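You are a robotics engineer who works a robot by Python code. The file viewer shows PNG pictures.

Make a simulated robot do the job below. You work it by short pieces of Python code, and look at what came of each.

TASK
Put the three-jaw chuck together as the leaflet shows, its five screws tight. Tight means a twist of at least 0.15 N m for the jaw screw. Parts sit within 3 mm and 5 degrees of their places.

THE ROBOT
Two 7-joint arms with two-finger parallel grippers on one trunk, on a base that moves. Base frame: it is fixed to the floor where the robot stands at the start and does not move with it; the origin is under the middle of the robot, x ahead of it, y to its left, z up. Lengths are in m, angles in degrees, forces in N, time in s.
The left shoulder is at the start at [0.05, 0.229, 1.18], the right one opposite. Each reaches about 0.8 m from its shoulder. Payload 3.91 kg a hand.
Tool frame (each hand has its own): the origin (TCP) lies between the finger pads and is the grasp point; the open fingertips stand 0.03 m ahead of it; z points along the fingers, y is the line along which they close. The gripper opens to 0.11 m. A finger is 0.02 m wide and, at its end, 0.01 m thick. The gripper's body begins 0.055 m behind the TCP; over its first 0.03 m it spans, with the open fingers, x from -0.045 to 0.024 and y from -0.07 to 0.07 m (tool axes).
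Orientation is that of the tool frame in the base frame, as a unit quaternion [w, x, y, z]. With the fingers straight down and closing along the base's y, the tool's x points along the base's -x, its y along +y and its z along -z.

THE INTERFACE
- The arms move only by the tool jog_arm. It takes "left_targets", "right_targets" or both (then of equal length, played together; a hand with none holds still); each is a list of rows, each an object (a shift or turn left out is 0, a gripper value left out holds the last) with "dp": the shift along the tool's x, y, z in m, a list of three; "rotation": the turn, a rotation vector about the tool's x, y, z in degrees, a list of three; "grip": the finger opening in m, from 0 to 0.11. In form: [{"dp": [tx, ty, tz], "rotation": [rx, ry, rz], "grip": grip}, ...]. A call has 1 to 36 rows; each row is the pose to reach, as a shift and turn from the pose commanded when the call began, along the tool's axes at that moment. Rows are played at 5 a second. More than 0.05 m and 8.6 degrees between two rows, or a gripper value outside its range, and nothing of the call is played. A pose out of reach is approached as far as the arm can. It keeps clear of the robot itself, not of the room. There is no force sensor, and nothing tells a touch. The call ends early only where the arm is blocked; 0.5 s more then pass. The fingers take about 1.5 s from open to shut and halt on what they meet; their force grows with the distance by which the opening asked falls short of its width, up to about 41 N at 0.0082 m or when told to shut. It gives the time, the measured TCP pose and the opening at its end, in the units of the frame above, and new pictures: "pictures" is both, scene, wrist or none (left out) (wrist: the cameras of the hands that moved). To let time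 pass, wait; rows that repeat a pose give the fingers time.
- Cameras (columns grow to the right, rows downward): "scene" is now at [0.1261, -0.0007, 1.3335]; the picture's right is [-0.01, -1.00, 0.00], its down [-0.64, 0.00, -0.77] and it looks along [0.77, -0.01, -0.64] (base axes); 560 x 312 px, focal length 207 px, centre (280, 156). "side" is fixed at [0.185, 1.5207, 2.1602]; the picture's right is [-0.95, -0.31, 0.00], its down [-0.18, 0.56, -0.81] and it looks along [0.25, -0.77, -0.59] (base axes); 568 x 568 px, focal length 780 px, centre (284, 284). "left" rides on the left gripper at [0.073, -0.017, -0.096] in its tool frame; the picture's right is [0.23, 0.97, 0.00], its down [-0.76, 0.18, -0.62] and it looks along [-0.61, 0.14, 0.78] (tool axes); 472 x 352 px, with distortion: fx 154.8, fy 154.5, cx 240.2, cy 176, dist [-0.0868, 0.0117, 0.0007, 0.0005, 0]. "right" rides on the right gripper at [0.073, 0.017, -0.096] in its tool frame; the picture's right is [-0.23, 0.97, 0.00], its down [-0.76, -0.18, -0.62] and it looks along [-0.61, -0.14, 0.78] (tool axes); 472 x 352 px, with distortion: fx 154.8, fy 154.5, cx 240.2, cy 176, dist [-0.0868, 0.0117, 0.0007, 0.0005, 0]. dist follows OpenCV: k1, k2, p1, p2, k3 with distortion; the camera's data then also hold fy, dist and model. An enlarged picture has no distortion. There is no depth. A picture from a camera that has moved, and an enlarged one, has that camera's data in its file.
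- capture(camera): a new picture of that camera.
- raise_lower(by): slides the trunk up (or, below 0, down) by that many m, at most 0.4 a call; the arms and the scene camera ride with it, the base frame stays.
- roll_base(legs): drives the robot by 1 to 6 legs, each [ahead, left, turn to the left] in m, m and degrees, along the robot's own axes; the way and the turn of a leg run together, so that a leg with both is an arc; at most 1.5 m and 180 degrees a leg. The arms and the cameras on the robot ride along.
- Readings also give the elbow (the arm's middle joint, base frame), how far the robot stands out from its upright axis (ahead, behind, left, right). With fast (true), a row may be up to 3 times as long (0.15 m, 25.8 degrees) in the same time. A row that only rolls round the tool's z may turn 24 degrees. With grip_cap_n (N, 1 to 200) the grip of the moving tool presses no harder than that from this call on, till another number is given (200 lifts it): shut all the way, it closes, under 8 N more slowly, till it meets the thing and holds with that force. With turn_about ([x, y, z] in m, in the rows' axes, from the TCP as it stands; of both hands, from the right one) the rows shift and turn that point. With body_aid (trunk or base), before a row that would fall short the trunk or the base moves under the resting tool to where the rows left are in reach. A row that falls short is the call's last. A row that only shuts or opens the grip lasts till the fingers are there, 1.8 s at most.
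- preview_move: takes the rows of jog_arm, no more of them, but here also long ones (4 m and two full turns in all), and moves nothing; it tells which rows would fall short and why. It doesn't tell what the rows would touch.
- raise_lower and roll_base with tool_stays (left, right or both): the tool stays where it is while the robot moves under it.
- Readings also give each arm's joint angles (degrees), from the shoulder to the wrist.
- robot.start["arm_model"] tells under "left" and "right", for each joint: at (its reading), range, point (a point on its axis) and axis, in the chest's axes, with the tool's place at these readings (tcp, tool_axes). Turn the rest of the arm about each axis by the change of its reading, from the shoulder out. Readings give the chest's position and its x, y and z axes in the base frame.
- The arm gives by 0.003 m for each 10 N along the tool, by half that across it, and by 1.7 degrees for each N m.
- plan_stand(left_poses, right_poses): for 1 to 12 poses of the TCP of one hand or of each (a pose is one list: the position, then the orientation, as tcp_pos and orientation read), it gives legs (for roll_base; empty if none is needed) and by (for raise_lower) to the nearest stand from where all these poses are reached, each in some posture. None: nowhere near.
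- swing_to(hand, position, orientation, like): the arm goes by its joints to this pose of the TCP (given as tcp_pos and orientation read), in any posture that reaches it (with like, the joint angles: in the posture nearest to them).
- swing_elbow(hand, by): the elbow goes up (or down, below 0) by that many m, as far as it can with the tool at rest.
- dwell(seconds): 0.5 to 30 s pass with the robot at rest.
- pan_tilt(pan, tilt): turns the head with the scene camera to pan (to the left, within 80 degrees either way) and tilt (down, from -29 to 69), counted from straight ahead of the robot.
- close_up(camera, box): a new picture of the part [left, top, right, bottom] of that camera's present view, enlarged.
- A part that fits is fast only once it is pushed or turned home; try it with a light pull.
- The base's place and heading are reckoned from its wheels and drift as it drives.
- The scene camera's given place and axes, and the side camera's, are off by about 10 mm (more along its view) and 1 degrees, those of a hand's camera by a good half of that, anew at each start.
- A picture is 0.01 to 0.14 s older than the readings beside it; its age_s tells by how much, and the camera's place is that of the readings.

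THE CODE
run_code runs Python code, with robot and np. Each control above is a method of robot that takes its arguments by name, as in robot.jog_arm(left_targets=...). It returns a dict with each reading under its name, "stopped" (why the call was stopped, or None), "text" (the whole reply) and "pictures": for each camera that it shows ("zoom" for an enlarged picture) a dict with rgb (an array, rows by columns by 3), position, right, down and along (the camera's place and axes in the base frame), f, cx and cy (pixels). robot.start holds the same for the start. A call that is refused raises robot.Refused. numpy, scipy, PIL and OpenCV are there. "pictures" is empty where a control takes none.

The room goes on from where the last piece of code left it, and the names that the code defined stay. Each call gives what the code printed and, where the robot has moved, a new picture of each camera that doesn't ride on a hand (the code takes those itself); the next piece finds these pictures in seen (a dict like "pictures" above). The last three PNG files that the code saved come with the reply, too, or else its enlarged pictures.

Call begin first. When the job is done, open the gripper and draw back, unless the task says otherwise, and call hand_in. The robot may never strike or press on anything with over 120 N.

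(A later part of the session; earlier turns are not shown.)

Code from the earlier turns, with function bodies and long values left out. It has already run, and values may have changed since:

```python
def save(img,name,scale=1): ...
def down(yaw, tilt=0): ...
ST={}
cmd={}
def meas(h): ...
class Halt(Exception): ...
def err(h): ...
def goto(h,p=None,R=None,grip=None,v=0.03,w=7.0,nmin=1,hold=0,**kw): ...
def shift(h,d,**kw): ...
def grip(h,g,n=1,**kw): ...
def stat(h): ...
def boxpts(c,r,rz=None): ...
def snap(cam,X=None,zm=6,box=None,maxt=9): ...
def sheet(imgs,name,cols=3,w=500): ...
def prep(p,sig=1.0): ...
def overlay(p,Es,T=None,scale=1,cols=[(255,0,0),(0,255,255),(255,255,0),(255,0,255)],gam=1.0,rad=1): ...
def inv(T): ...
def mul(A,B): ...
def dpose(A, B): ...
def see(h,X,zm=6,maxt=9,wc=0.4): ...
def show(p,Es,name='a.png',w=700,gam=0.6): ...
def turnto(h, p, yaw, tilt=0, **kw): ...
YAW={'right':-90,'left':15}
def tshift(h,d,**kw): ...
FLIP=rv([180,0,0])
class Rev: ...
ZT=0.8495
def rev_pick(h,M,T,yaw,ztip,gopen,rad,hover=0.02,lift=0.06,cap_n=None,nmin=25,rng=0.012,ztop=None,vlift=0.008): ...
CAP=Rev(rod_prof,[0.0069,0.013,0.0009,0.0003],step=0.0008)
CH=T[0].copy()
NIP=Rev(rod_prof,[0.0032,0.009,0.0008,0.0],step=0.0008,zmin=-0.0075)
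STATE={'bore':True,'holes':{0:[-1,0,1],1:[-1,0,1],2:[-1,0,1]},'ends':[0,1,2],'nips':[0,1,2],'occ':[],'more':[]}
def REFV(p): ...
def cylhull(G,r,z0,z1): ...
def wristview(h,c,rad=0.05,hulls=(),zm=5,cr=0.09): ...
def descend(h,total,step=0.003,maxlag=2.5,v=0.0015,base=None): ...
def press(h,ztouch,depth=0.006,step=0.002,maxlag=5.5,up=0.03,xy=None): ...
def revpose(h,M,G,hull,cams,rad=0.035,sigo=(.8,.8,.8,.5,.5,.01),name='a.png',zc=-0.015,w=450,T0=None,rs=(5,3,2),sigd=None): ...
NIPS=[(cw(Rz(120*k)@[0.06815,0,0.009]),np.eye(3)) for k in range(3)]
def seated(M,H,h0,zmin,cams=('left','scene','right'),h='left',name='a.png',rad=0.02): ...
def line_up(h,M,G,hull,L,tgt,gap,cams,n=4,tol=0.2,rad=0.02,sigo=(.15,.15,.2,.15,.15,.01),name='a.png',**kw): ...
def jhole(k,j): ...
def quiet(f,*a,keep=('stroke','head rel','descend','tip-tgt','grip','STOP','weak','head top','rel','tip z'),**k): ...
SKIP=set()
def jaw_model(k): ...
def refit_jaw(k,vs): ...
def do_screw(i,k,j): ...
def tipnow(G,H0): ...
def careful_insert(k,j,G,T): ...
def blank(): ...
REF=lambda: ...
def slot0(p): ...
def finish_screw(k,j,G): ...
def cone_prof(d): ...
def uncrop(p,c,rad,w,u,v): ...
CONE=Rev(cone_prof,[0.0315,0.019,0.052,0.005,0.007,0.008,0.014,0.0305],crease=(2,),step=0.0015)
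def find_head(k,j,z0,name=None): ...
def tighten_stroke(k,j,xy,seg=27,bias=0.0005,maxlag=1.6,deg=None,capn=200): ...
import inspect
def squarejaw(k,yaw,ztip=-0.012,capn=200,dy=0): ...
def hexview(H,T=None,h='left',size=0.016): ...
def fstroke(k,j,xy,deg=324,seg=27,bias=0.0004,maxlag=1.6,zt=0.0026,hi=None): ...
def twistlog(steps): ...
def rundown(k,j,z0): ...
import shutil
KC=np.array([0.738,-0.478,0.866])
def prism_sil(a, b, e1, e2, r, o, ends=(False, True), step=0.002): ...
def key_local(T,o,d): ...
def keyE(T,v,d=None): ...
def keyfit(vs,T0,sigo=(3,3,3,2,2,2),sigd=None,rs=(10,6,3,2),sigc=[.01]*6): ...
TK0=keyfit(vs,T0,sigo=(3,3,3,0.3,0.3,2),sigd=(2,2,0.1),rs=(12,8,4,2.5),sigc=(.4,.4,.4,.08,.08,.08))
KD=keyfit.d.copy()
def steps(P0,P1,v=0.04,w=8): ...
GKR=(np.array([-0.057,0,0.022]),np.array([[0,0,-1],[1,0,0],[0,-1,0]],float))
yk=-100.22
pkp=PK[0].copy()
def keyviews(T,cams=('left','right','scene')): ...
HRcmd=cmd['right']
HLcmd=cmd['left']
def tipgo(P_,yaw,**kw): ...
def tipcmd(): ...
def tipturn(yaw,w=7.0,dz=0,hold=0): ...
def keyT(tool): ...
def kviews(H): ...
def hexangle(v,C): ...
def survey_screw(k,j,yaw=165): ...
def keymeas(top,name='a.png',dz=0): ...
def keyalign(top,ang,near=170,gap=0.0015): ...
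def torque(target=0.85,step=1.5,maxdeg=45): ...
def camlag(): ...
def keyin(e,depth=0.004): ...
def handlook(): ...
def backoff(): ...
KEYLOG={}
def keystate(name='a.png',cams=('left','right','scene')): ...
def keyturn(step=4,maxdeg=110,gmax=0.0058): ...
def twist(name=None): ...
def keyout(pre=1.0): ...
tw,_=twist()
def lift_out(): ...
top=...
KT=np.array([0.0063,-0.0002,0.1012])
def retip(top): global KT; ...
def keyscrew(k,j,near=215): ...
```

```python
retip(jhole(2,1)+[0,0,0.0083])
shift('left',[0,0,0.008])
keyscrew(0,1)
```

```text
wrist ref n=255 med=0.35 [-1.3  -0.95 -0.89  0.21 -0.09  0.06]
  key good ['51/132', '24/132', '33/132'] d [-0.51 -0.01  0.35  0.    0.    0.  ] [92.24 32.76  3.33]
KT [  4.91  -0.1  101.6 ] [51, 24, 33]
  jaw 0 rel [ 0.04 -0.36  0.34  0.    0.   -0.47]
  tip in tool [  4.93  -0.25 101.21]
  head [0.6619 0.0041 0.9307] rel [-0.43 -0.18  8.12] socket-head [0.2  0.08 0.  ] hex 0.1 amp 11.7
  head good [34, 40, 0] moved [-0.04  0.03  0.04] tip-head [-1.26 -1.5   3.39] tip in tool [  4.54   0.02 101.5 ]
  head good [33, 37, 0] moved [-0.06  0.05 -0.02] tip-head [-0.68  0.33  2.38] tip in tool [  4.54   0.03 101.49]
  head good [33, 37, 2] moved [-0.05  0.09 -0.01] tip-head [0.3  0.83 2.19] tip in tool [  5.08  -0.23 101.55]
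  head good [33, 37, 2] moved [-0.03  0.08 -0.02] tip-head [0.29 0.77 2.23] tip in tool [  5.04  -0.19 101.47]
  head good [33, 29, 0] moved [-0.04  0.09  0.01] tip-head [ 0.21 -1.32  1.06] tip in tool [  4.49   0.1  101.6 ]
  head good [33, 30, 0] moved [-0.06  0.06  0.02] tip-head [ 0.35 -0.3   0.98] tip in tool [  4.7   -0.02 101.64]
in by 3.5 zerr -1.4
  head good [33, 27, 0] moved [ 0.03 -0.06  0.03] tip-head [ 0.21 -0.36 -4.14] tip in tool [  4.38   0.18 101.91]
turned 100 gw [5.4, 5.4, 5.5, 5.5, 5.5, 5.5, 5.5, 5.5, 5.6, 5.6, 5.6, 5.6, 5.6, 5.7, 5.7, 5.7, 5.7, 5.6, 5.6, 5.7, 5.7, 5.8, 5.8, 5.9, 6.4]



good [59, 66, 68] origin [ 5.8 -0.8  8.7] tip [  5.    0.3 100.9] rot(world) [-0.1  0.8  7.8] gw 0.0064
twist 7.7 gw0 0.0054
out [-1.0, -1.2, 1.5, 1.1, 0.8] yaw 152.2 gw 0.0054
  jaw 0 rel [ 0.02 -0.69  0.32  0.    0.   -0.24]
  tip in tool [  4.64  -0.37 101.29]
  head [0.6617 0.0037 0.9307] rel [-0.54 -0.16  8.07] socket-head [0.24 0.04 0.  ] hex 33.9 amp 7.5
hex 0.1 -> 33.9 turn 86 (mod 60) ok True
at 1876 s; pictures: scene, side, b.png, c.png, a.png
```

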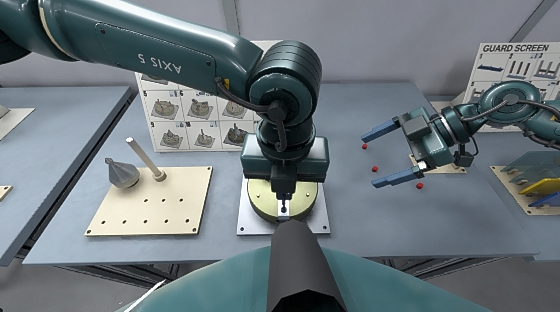

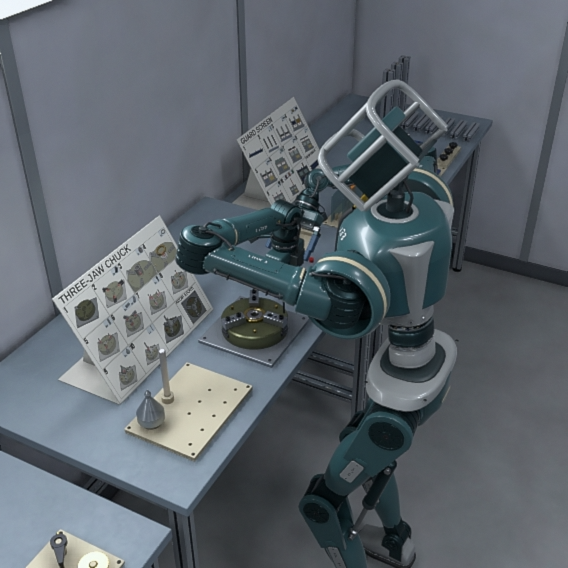

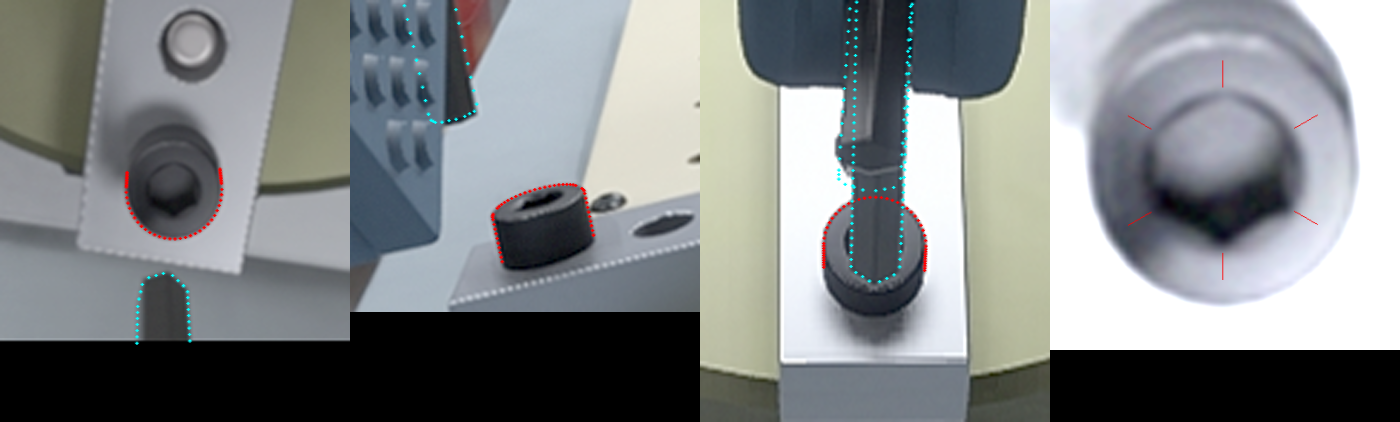

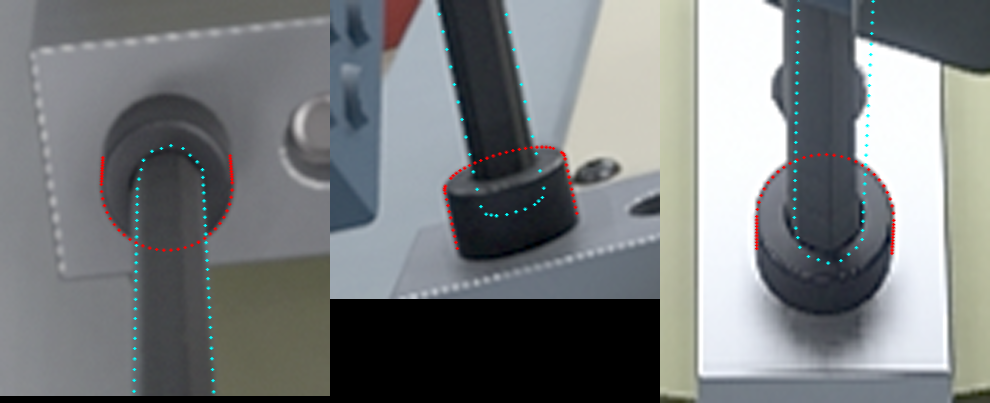

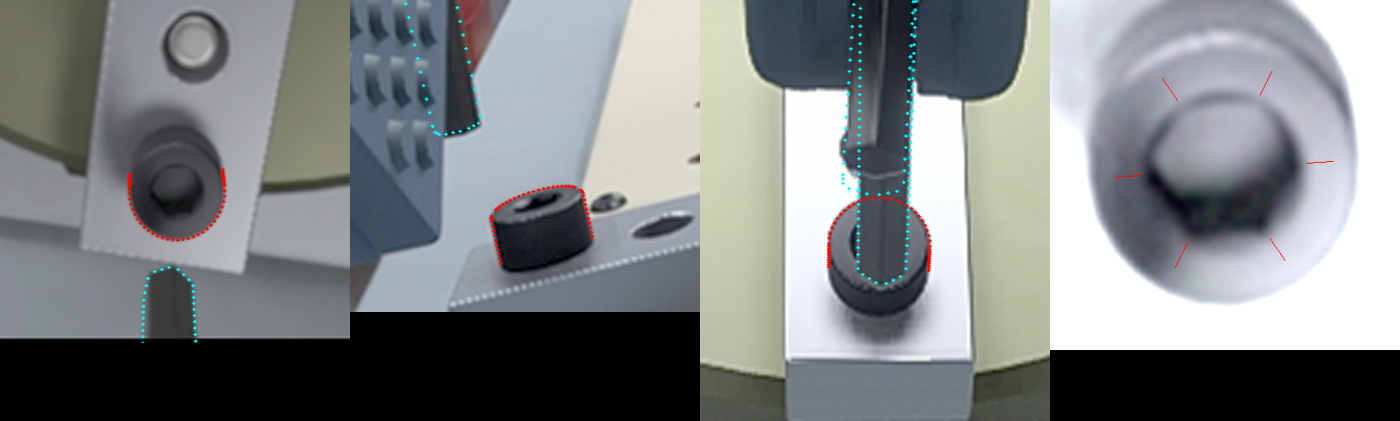

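```python
shift('left',[0,0,0.02],v=0.01)
Rr=HRcmd[1];goto('right',HRcmd[0]-Rr[:,2]*0.06,Rr,grip=0.03,v=0.02,w=5,hold=1)
goto('left',np.array([0.70,-0.07,1.075]),down(170),v=0.02);goto('left',*HLcmd,v=0.015,w=5,hold=1);YAW['left']=170
T=keyT(meas('left'));vs=keyviews(T);T=keyfit(vs,T,sigo=(1.5,1.5,1.5,1,1,1),rs=(8,5,3,2),sigc=(.4,.4,.4,.08,.08,.08))
HR=mul(T,inv(GKR));print(np.round(dpose(HRcmd,HR),2))
goto('right',HR[0]-HR[1][:,2]*0.025,HR[1],v=0.01,hold=1);goto('right',*HR,v=0.006,hold=1)
vs=keyviews(T);T=keyfit(vs,T,sigo=(1,1,1,.5,.5,.5),rs=(5,3,2),sigc=(.4,.4,.4,.08,.08,.08));g=mul(inv(vs[1]['tool']),T);print('in right',np.round(dpose(GKR,g),2))
sheet([overlay(v,[keyE(T,v)],scale=500/v['rgb'].shape[1],gam=0.6) for v in vs],'a.png',3,500)
```

```text
key good ['71/132', '68/132', '101/132'] d [ 1.36  0.27 -0.68  0.29  1.21 -0.38] [92.24 32.76  3.33]
[-2.68 -4.81 -1.53  0.73  1.42 -1.05]
  key good ['58/132', '75/132', '71/132'] d [ 0.11 -0.77 -0.31 -0.1  -0.04  0.  ] [92.24 32.76  3.33]
in right [ 0.56  0.16  0.01 -0.07  0.21 -0.18]
at 1885 s; pictures: scene, side, a.png
```

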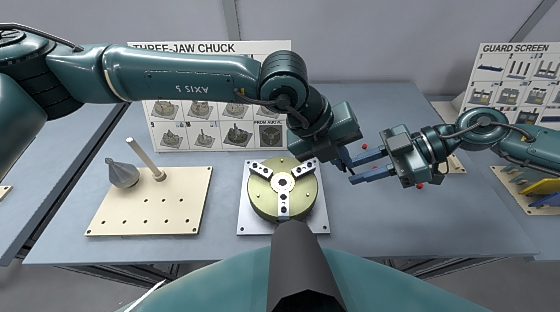

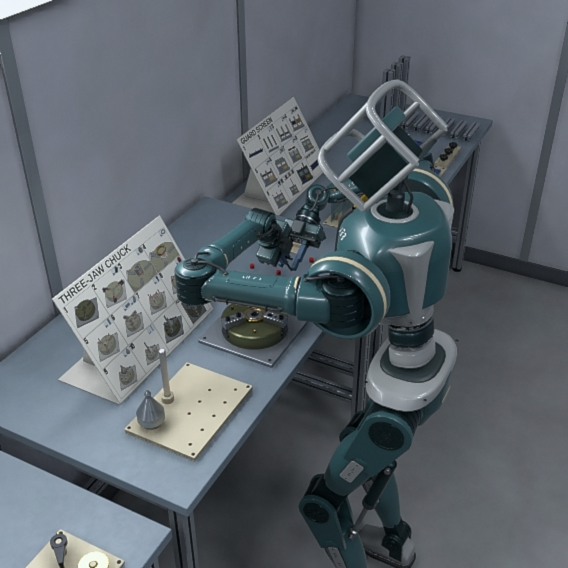

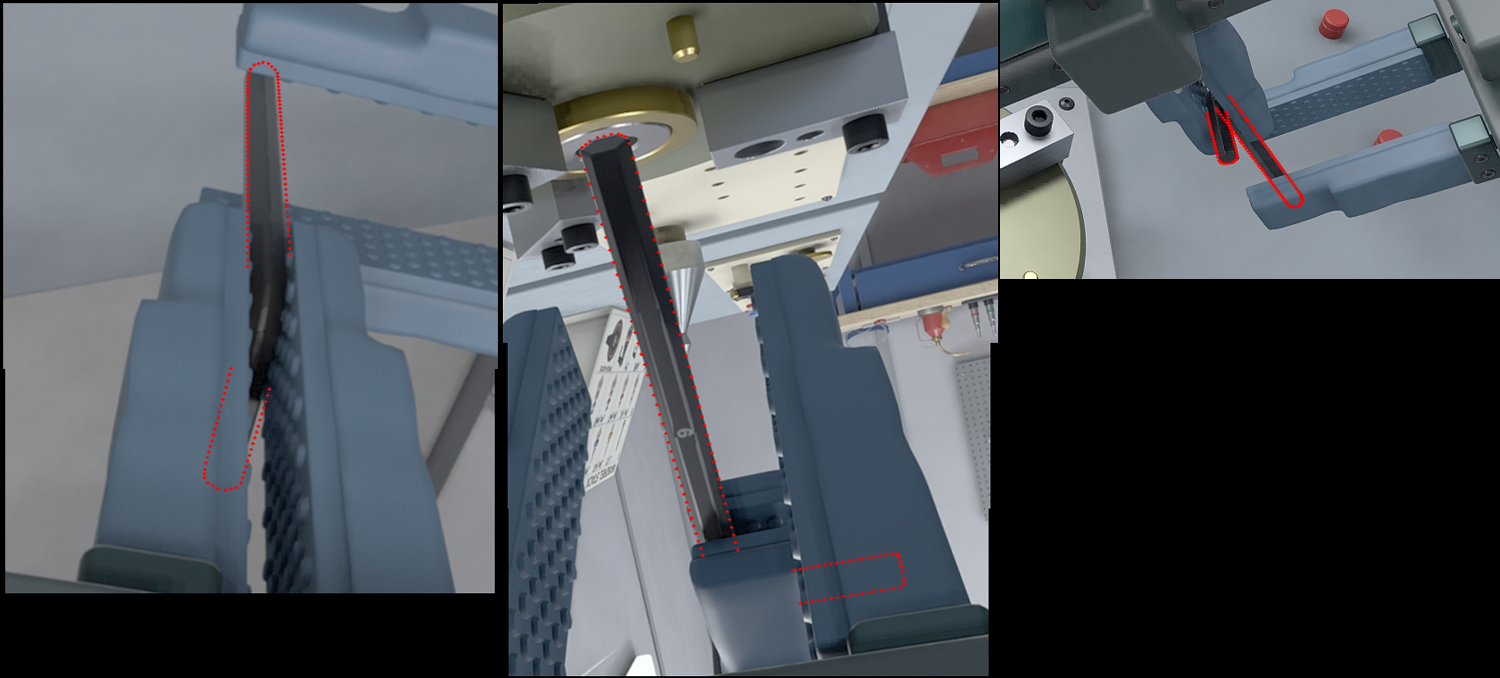

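```python
print('right gw',grip('right',0.0,3,grip_cap_n=20))
if not 0.004<ST['right_grip_width']<0.0075: raise Halt('no key')
print('left gw',grip('left',0.026,2));tshift('left',[0,0,-0.025],v=0.006);tshift('left',[0,0,-0.03],v=0.015,hold=1)
T=mul(meas('right'),GKR);vs=keyviews(T);T=keyfit(vs,T,sigo=(1.5,1.5,1.5,1,1,1),rs=(8,5,3,2),sigc=(.4,.4,.4,.08,.08,.08));GKRm=mul(inv(vs[1]['tool']),T);print('in right',np.round(dpose(GKR,GKRm),2))
goto('left',np.array([0.71,0.08,1.06]),down(170),v=0.02,w=5);YAW['left']=170;turnto('left',[0.71,0.14,1.04],20);turnto('left',[0.71,0.22,1.04],-10)
turnto('right',[0.70,-0.28,1.02],-280,0,v=0.02,w=5);turnto('right',[0.72,-0.38,1.0],-190);turnto('right',pkp+[0,0,0.05],yk);turnto('right',pkp+[0,0,0.012],yk,v=0.008);stat('right')
p=see('right',boxpts(KC,0.07,0.01),6,maxt=9);prep(p);T=mul(p['tool'],GKRm)
T=keyfit([p],T,sigo=(1,1,.5,.5,.5,.5),rs=(5,3,2));print('key vs home',np.round(dpose(TK0,T),2))
ps=snap('scene',boxpts(KC,0.07,0.02),6)
sheet([overlay(v,[keyE(T,v),keyE(TK0,v)],scale=600/v['rgb'].shape[1],gam=0.6) for v in(p,ps)],'a.png',2,600)
```

```text
right gw 0.0061
left gw 0.0264
  key good ['76/132', '40/132', '75/132'] d [ 0.67  0.12 -0.66 -0.09  0.21 -0.28] [92.24 32.76  3.33]
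in right [ 1.38 -0.34  0.36  0.28  0.01  0.38]
right p [ 0.7351 -0.464   0.9011] err [-0.82 -1.01 -0.62] [ 0.25  0.06 -0.17] g 0.0061 q [67.2, 66.6, -83.5, 80.5, -96.4, 74.4, -75.5] el [0.4451, -0.467, 1.1761] t 1907.6
  key good ['42/132'] d [-0.41 -0.26  0.36  0.38 -0.18 -0.19] [92.24 32.76  3.33]
key vs home [-1.42  0.47 12.11  0.39  0.38 -0.66]
at 1908 s; pictures: scene, side, a.png
```

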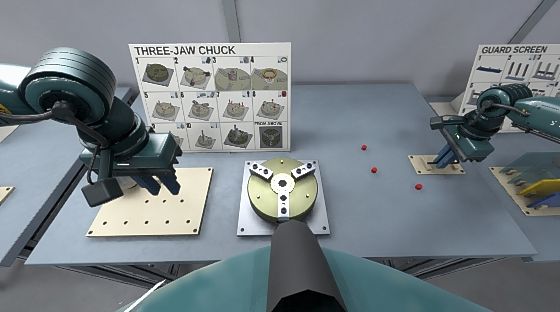

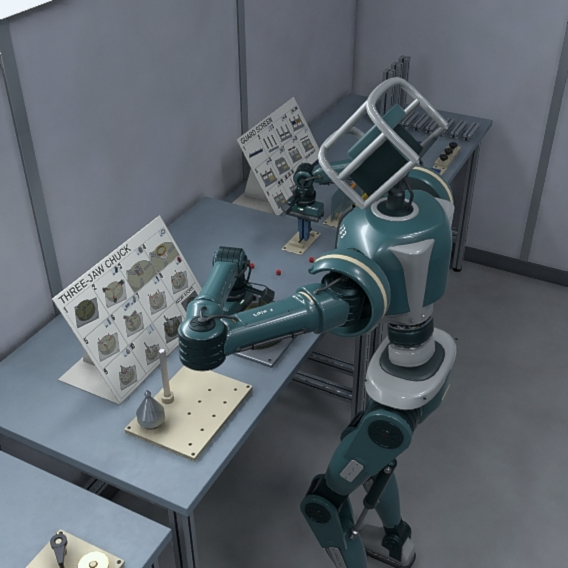

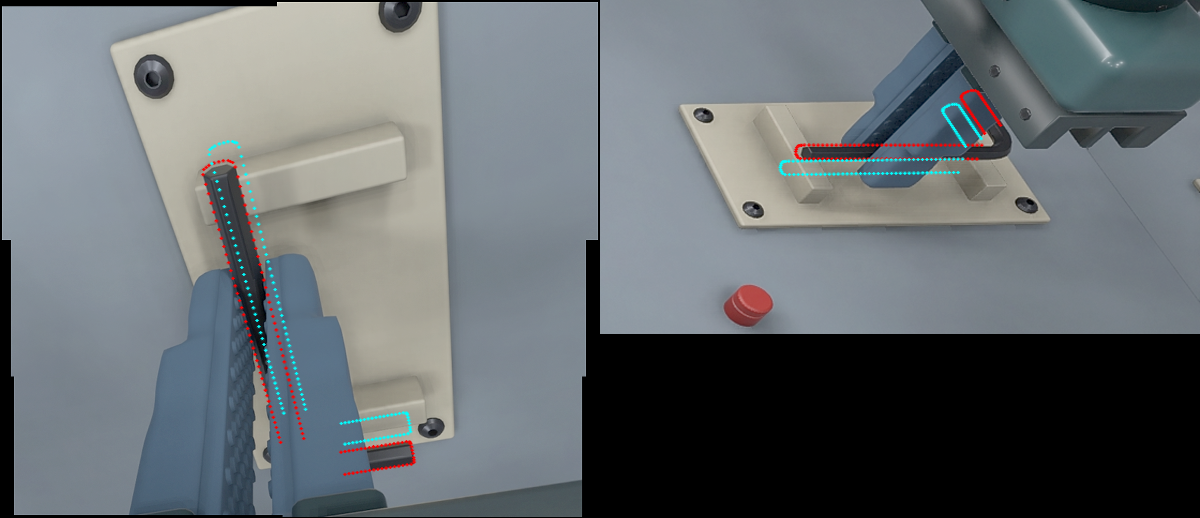

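```python
shift('right',[0.0012,-0.0003,-0.008],v=0.004,hold=1);descend('right',0.0042,0.002,2.0)
grip('right',0.022,3);shift('right',[0,0,0.02],v=0.006);shift('right',[0,0,0.05],v=0.02,grip=0.04,hold=1)
turnto('right',[0.735,-0.478,0.96],-190,grip=0.06)
p=see('right',boxpts(KC,0.07,0.01),6,maxt=9);prep(p)
T=keyfit([p],TK0,sigo=(2,2,.01,.01,.01,2),rs=(10,6,3,2));print('key vs home',np.round(dpose(TK0,T),2))
show(p,[keyE(T,p)],'a.png',600)
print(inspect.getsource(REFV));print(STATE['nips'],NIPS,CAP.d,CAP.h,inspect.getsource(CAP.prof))
```

```text
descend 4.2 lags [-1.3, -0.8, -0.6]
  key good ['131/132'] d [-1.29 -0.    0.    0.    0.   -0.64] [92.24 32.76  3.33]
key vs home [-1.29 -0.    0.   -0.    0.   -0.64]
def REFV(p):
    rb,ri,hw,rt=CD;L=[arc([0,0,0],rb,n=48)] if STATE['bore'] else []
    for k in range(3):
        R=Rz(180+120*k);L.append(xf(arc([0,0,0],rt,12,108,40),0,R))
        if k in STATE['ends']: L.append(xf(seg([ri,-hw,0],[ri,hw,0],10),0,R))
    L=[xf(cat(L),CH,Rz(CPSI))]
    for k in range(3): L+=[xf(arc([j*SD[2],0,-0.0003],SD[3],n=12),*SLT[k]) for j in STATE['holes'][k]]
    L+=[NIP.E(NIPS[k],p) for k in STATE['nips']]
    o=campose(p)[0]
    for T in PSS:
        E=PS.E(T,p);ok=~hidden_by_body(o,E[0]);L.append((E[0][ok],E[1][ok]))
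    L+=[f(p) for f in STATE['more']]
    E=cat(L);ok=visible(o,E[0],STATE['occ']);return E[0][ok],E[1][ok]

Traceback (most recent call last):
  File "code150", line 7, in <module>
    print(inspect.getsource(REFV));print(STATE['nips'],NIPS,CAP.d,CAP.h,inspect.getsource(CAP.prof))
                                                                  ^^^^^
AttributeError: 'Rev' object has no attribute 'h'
at 1917 s; pictures: scene, side, a.png
```

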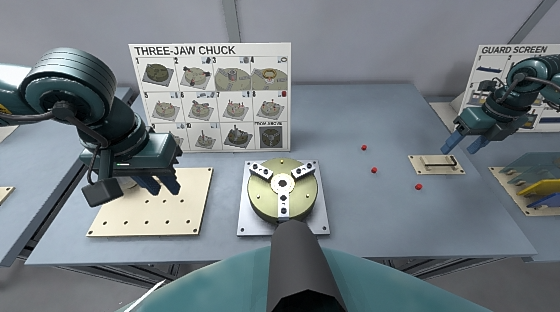

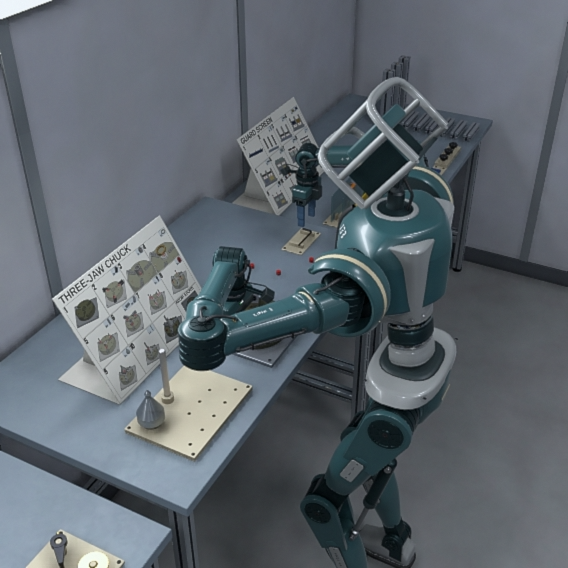

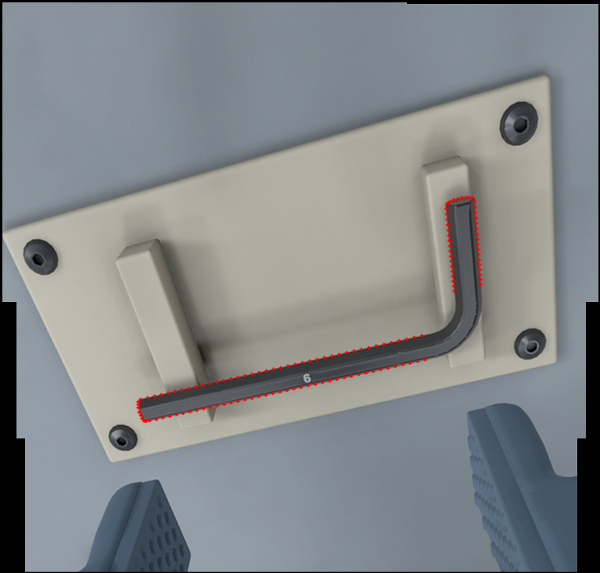

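```python
turnto('left',[0.66,0.42,1.06],-10)
print(STATE['nips'],[n[0] for n in NIPS],CAP.d,NIP.d)
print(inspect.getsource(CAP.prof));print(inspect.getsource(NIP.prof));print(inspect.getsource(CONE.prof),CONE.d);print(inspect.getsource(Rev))
for nm,b in(('a.png',[215,86,295,122]),('b.png',[148,116,225,152]),('c.png',[218,116,295,152])):
    z=robot.close_up(camera='scene',box=b)['pictures']['zoom']['rgb'];save(z,nm,1100/z.shape[1])
```

```text
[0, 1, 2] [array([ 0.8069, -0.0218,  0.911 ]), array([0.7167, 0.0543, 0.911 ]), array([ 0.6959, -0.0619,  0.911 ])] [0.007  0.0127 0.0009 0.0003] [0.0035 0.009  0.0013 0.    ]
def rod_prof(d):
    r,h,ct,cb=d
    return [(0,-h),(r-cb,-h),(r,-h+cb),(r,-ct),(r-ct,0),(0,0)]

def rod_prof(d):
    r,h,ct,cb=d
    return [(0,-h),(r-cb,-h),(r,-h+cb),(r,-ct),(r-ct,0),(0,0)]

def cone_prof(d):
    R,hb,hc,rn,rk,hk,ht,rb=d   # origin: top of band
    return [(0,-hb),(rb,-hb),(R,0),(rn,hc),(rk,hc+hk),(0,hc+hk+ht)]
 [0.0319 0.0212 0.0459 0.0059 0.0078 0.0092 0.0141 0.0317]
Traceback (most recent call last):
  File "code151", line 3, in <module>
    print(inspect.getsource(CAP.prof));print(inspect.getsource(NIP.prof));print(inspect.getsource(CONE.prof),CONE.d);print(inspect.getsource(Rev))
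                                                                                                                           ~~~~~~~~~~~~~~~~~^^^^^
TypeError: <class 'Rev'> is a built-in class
at 1919 s; pictures: scene, side
```

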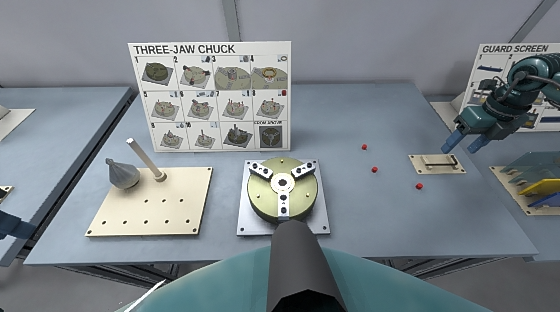

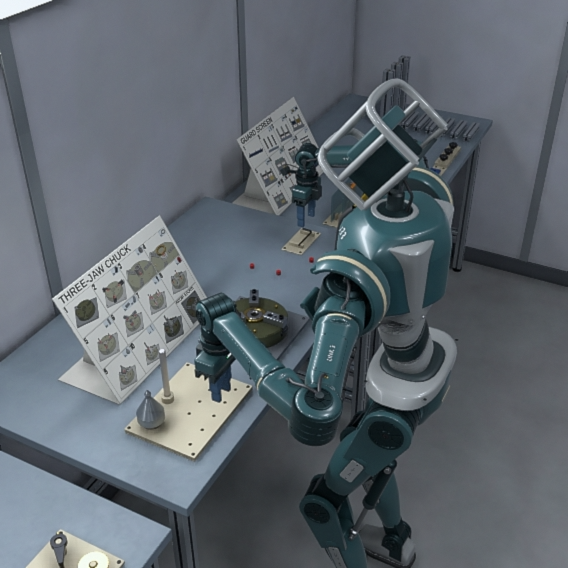

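```python
for nm,b in(('a.png',[215,86,295,122]),('b.png',[148,116,225,152]),('c.png',[218,116,295,152])):
    z=robot.close_up(camera='scene',box=b)['pictures']['zoom']['rgb'];save(z,nm,1100/z.shape[1])
```

```text
at 1919 s; pictures: a.png, b.png, c.png
```

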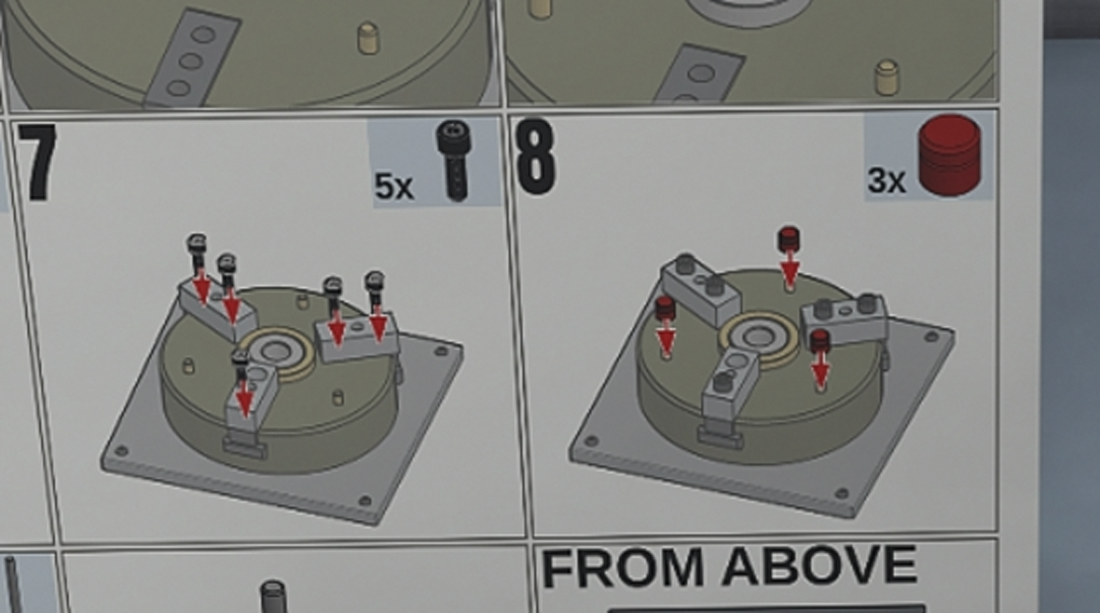

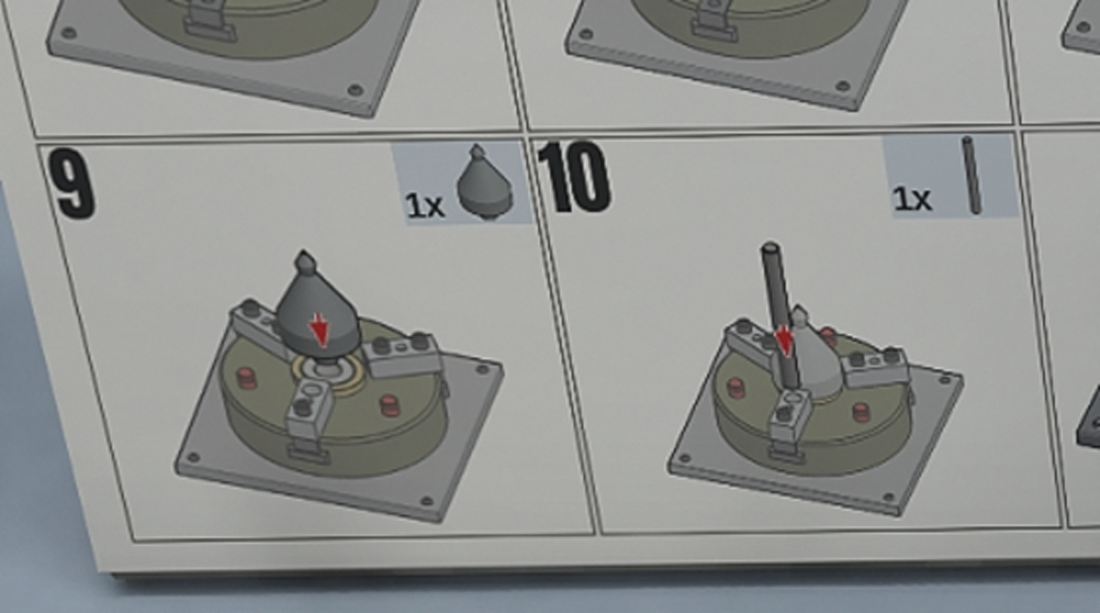

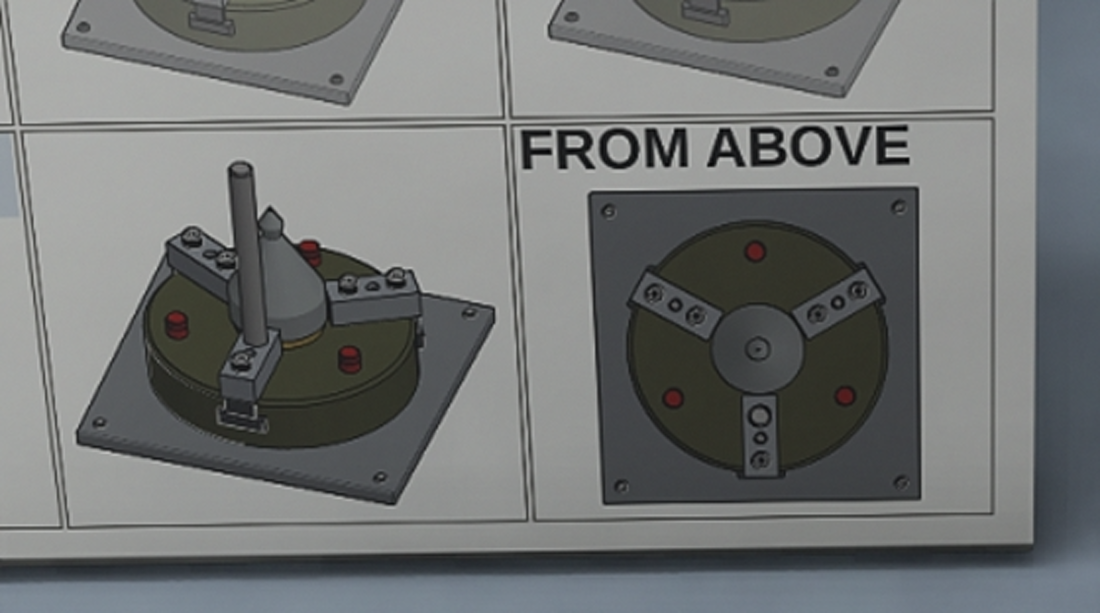

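```python
SKIP.clear();CAP.h=0.0127
def cap_pick(xy,yaw=-190):
    z=max(0.97,cmd['right'][0][2]);shift('right',[0,0,z-cmd['right'][0][2]])
    T=(np.array([xy[0],xy[1],ZT+0.0127]),np.eye(3))
    G,T=rev_pick('right',CAP,T,yaw,ZT+0.004,0.035,0.009,cap_n=15,nmin=30,lift=0.10)
    if not 0.011<ST['right_grip_width']<0.015: raise Halt('no cap')
    return G
def cap_over(k,G,yaw=-190):
    N=NIPS[k][0];zt=N[2]+0.0127+G[0][2]
    turnto('right',[N[0],N[1],0.99],yaw);turnto('right',[N[0],N[1],zt+0.008],yaw,v=0.012)
    hull=cylhull(G,0.0075,-0.0127,0.0)
    T,e=line_up('right',CAP,G,hull,0.0127,N,0.002,('right','scene'),sigo=(.3,.3,.3,.15,.15,.01));return T,e
G=cap_pick((0.848,-0.295))
T,e=cap_over(0,G)
```

```text
coarse 0.94 [ 0.4 -0.   0. ]
  rev good/n ['81/82'] d [-0.02 -0.06  0.    0.    0.    0.  ] 
  coarse 0.92 [-1.4  0.6  0. ]
  rev good/n ['78/82'] d [ 0.   -0.01  0.    0.    0.    0.  ] 
in tool [-0.72 -0.83 21.33] world [ 0.847  -0.2945  0.8622]
grip 0.0134
right p [ 0.847  -0.2945  0.9815] err [-0.81 -0.38 -2.  ] [ 0.1  -0.12 -0.21] g 0.0134 q [78.2, 42.2, -81.2, 77.6, -98.6, 88.9, 34.9] el [0.5687, -0.4024, 1.1804] t 1928.9
  wrist ref n=85 med=0.26 [ 0.44 -1.54  0.92  0.01 -0.04 -0.08]
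  rev good/n ['51/82', '66/82'] d [ 1.02 -0.29  0.61 -0.03 -0.03  0.  ] 
  in hand [ 1.05  0.1  20.72] tilt [-0.03 -0.02]
  tip-tgt [ 1.49 -1.82  9.53] tilt [-0.07  0.01]
  wrist ref n=83 med=0.16 [ 0.53 -1.19  0.31 -0.01 -0.04 -0.09]
  rev good/n ['54/82', '68/82'] d [ 0.97 -0.29  0.54  0.04 -0.08  0.  ] 
  in hand [ 1.    0.12 20.79] tilt [-0.07  0.06]
  tip-tgt [0.2  0.16 2.82] tilt [-0.12 -0.04]
at 1933 s; pictures: scene, side, a.png
```

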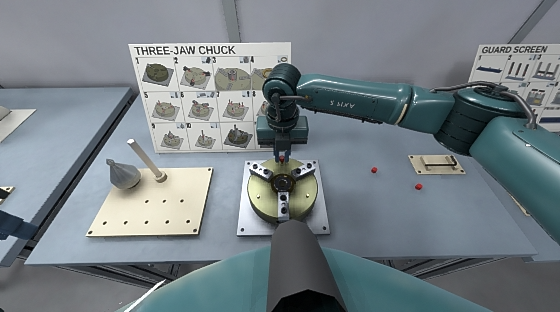

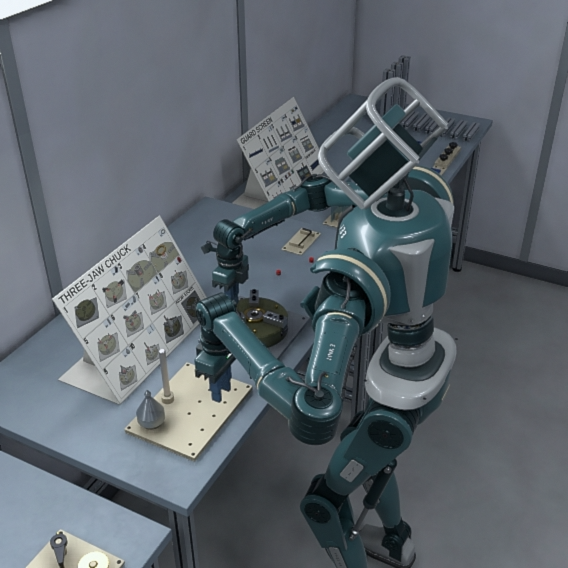

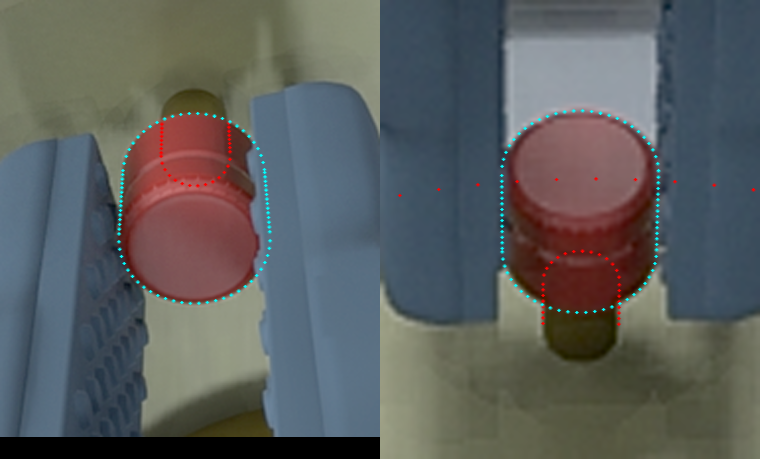

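```python
def cap_on(k,G,e):
    d,l=descend('right',e[2]+0.009,0.003,3.0)
    hull=cylhull(G,0.0075,-0.0127,0.0)
    T=revpose('right',CAP,G,hull,('right','scene'),rad=0.02,zc=-0.006,sigo=(.7,.3,1,.15,.15,.01),name='b.png',w=330);print('cap top rel',np.round((T[0]-NIPS[k][0]+[0,0,0.009])*1000,2))
    grip('right',0.03,2);shift('right',[0,0,0.02],v=0.008,hold=1)
    if k in STATE['nips']: STATE['nips'].remove(k)
    return seated(CAP,NIPS[k][0]-[0,0,0.009],0.0127,-9,cams=('right','scene'),h='right')
T=cap_on(0,G,e)
```

```text
descend 11.8 lags [0.2, 0.4, 1.7, 2.0]
  wrist ref n=75 med=0.18 [ 0.49 -1.03  1.62  0.05 -0.06 -0.1 ]
  rev good/n ['49/82', '62/82'] d [ 0.99 -0.24  0.55  0.06 -0.05  0.  ] 
  in hand [ 1.02  0.06 20.78] tilt [-0.04  0.07]
cap top rel [ 0.17  0.4  14.02]
  wrist ref n=74 med=0.12 [ 0.38 -1.07  0.49  0.06 -0.12 -0.12]
  coarse 0.92 [0.  0.4 1.5]
  rev good/n ['81/82', '82/82'] d [ 0.16 -0.1   0.18  0.    0.    0.  ] 
  top rel [ 0.16  0.3  14.38]
at 1938 s; pictures: scene, side, b.png, a.png
```

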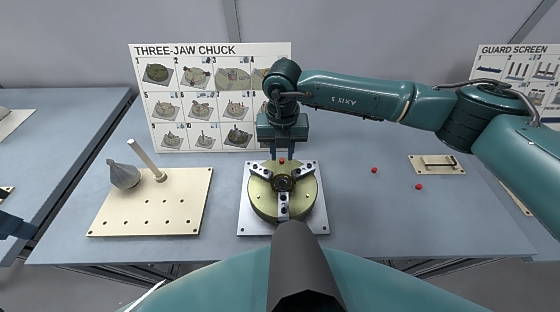

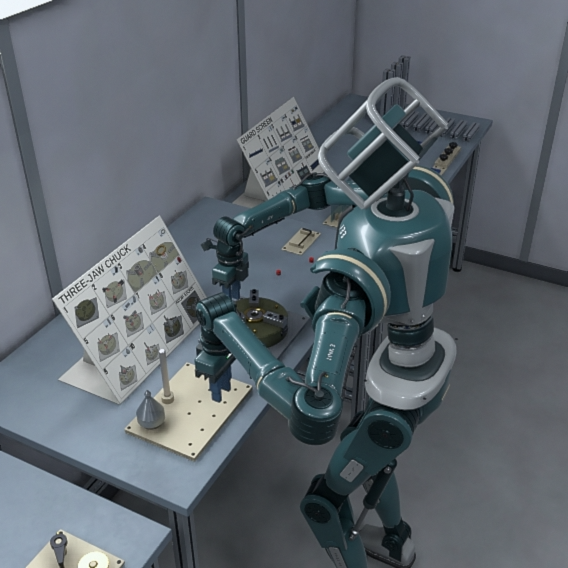

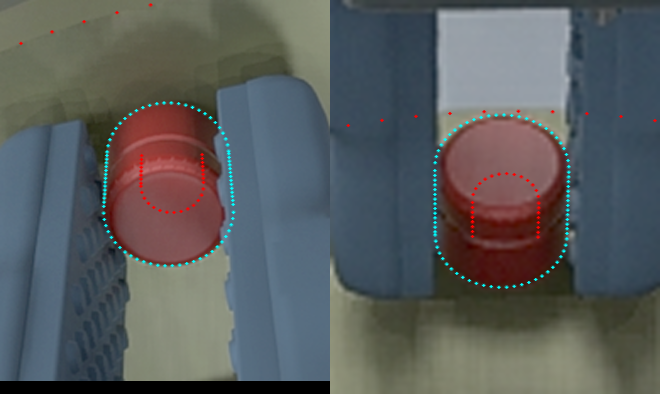

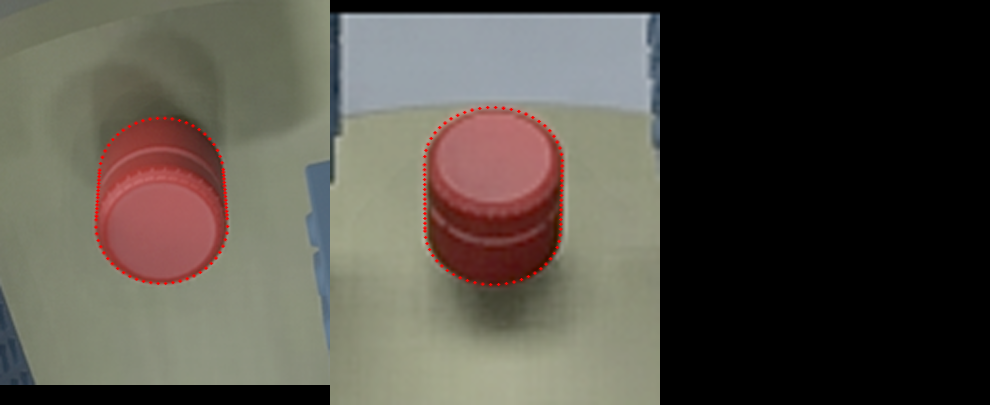

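```python
def cap_press(k,T,depth=0.008,maxlag=6.0):
    N=NIPS[k][0];off=dpose(cmd['right'],quiet(wristview,'right',N,0.02,keep=())['tool'])
    goto('right',np.r_[N[:2]-off[:2]/1000,T[0][2]+0.03+0.006],v=0.01,hold=1);grip('right',0.0,2,grip_cap_n=15)
    press('right',T[0][2],depth,0.002,maxlag,up=0.014);grip('right',0.03,2)
    return seated(CAP,N-[0,0,0.009],0.0127,-9,cams=('right','scene'),h='right')
T=cap_press(0,T)
```

```text
descend 10.0 lags [0.9, 1.9, 3.9, 5.9, 7.8]
  tip z at press 14.2
  wrist ref n=68 med=0.15 [ 0.6  -1.45  1.32  0.07 -0.08 -0.06]
  coarse 0.92 [0.  0.4 1.5]
  rev good/n ['81/82', '82/82'] d [ 0.16 -0.1   0.18  0.    0.    0.  ] 
  top rel [ 0.16  0.3  14.38]
at 1947 s; pictures: scene, side, a.png
```

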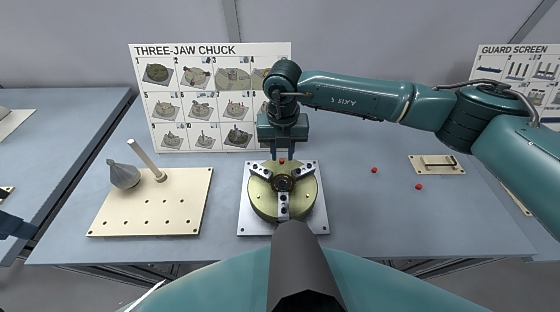

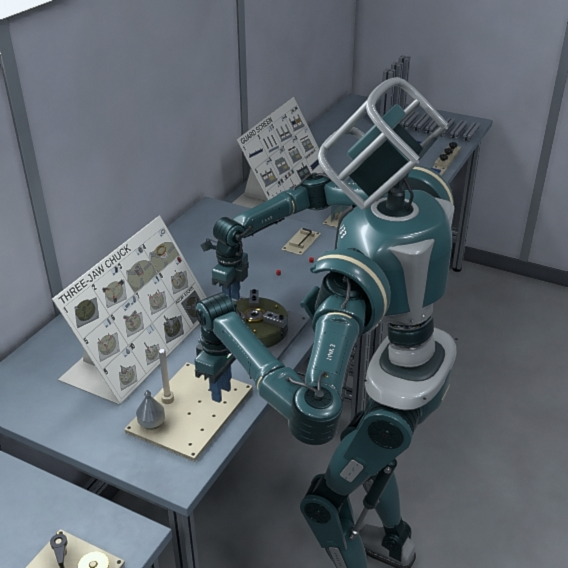

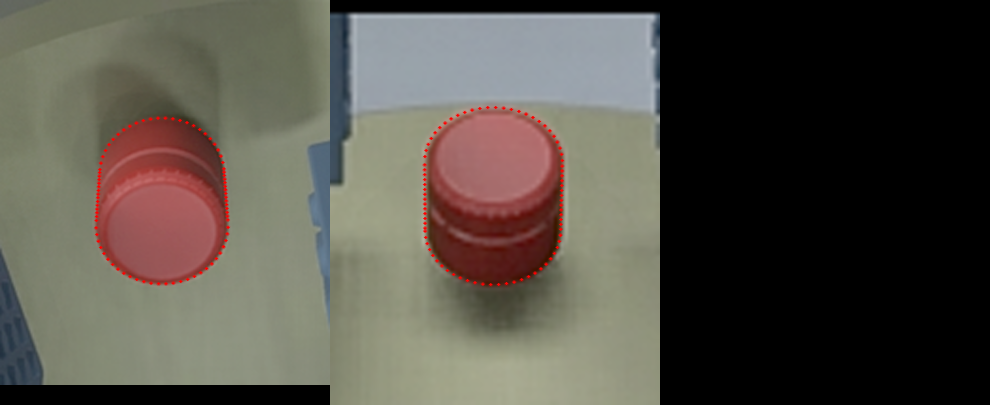

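```python
def cap_pull(k,T,lift=0.003,capn=6):
    N=NIPS[k][0];off=dpose(cmd['right'],quiet(wristview,'right',N,0.02,keep=())['tool'])
    goto('right',np.r_[T[0][:2]-off[:2]/1000,T[0][2]+0.0215],v=0.008,hold=1);gw=grip('right',0.0,3,grip_cap_n=capn)
    def m(): 
        tool=meas('right');g=(np.array([0,0,tool[0][2]-T[0][2]]),FLIP)
        T1=quiet(revpose,'right',CAP,g,cylhull(g,0.0075,-0.0127,0.0),('right','scene'),0.02,(.3,.3,1.5,.1,.1,.01),'b.png',-0.006,330,T,keep=())
        return round((T1[0][2]-CH[2])*1000,2),round((revpose.tool[0][2]-CH[2])*1000,2),round(float(err('right')[0][2]),1)
    out=[m()]
    for i in range(2):
        shift('right',[0,0,lift/2],v=0.0015,hold=1);out.append(m())
    print('gw',gw,'(cap top, tool z, lag)',out);shift('right',[0,0,-lift],v=0.0015,hold=1)
    grip('right',0.03,2);shift('right',[0,0,0.02],v=0.008,hold=1)
    return seated(CAP,N-[0,0,0.009],0.0127,-9,cams=('right','scene'),h='right')
T=cap_pull(0,T)
```

```text
gw 0.0136 (cap top, tool z, lag) [(np.float64(14.32), np.float64(35.81), -0.1), (np.float64(14.34), np.float64(35.86), -1.6), (np.float64(14.37), np.float64(37.11), -3.0)]
  wrist ref n=73 med=0.16 [ 0.18 -1.31  0.34  0.01 -0.23 -0.11]
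  coarse 0.93 [0.  0.4 1.5]
  rev good/n ['80/82', '82/82'] d [ 0.15 -0.09  0.17  0.    0.    0.  ] 
  top rel [ 0.15  0.31 14.37]
at 1954 s; pictures: scene, side, b.png, a.png
```

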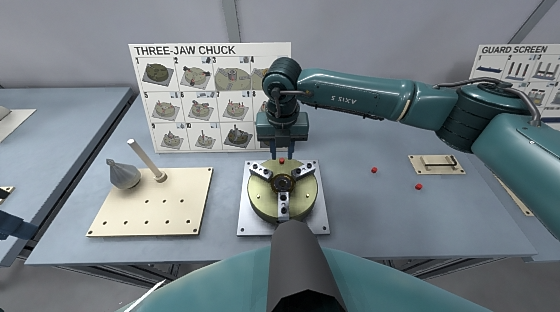

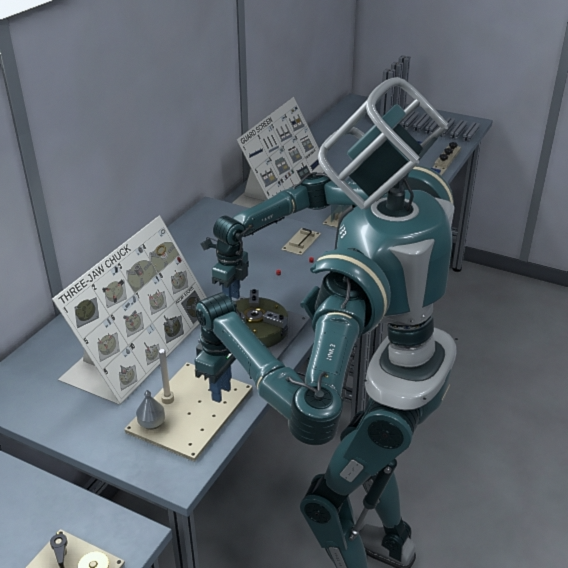

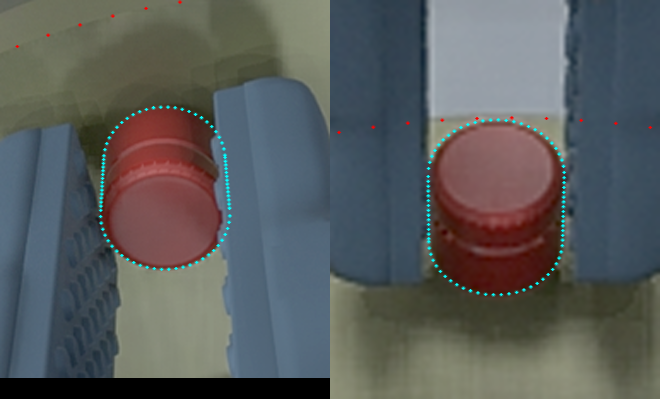

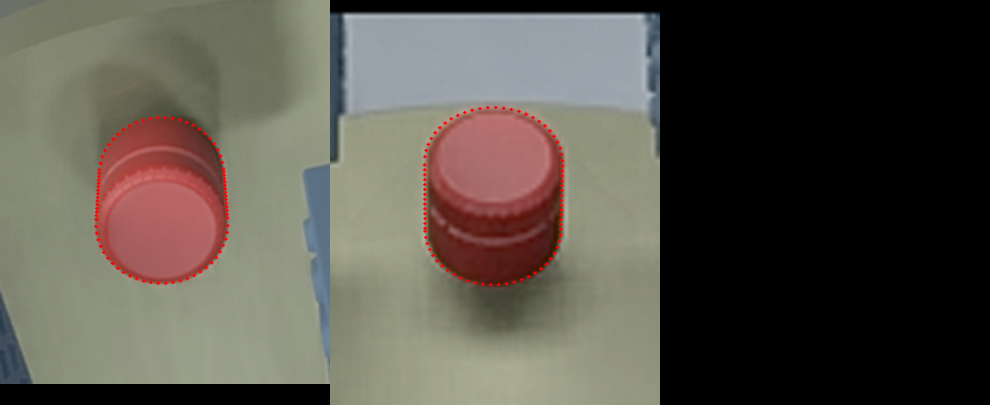

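```python
CAPT={0:T}
STATE['more'].append(lambda p,T=T:CAP.E(T,p))
def cap_inhand(G):
    turnto('right',[0.80,-0.045,0.99],-190);turnto('right',[0.80,-0.045,0.968],-190,v=0.01)
    revpose('right',CAP,G,cylhull(G,0.0075,-0.0127,0.0),('right','scene'),rad=0.02,zc=-0.006,sigo=(1,.5,1,.15,.15,.01),name='c.png',w=300)
    shift('right',[0,0,0.02]);return (revpose.G[0],FLIP)
G=cap_pick((0.760,-0.287));G=cap_inhand(G)
T,e=cap_over(1,G)
```

```text
coarse 0.91 [1.6 1.6 0. ]
  rev good/n ['80/82'] d [ 0.11 -0.21  0.    0.    0.    0.  ] 
  coarse 0.88 [0.6 0.2 0. ]
  rev good/n ['79/82'] d [ 0.11 -0.11  0.    0.    0.    0.  ] 
in tool [ 1.03 -0.78 21.07] world [ 0.7624 -0.2855  0.8622]
grip 0.0135
right p [ 0.7612 -0.2862  0.9828] err [-1.66 -1.18 -0.7 ] [ 0.11 -0.01 -0.21] g 0.0135 q [76.0, 55.8, -81.3, 101.8, -98.2, 88.7, 45.6] el [0.5061, -0.445, 1.1808] t 1964.1
  wrist ref n=191 med=0.18 [ 0.34 -1.22 -0.01  0.    0.13 -0.08]
  rev good/n ['54/82', '60/82'] d [ 0.07 -0.13  0.59  0.02  0.01  0.  ] 
  in hand [ 0.09  0.12 20.48] tilt [0.02 0.02]
  wrist ref n=288 med=0.46 [ 0.19 -1.18 -0.63 -0.05  0.08 -0.18]
  rev good/n ['54/82', '35/82'] d [-0.01 -0.03 -0.09 -0.02  0.03  0.  ] 
  in hand [ 0.08  0.15 20.57] tilt [ 0.02 -0.02]
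  tip-tgt [ 0.19 -1.37  7.28] tilt [0.11 0.07]
  wrist ref n=264 med=0.45 [-0.4  -0.45 -0.11 -0.07  0.1  -0.17]
  rev good/n ['53/82', '35/82'] d [-0.01 -0.   -0.11 -0.02  0.02  0.  ] 
  in hand [ 0.08  0.12 20.59] tilt [ 0.01 -0.02]
  tip-tgt [-0.51  0.12  3.56] tilt [0.12 0.1 ]
  wrist ref n=268 med=0.48 [ 0.17 -0.48  0.07 -0.05  0.1  -0.13]
  rev good/n ['55/82', '36/82'] d [-0.02 -0.01 -0.15 -0.03  0.    0.  ] 
  in hand [ 0.06  0.13 20.63] tilt [-0.   -0.03]
  tip-tgt [0.33 0.04 2.45] tilt [0.1  0.07]
at 1972 s; pictures: scene, side, c.png, a.png
```

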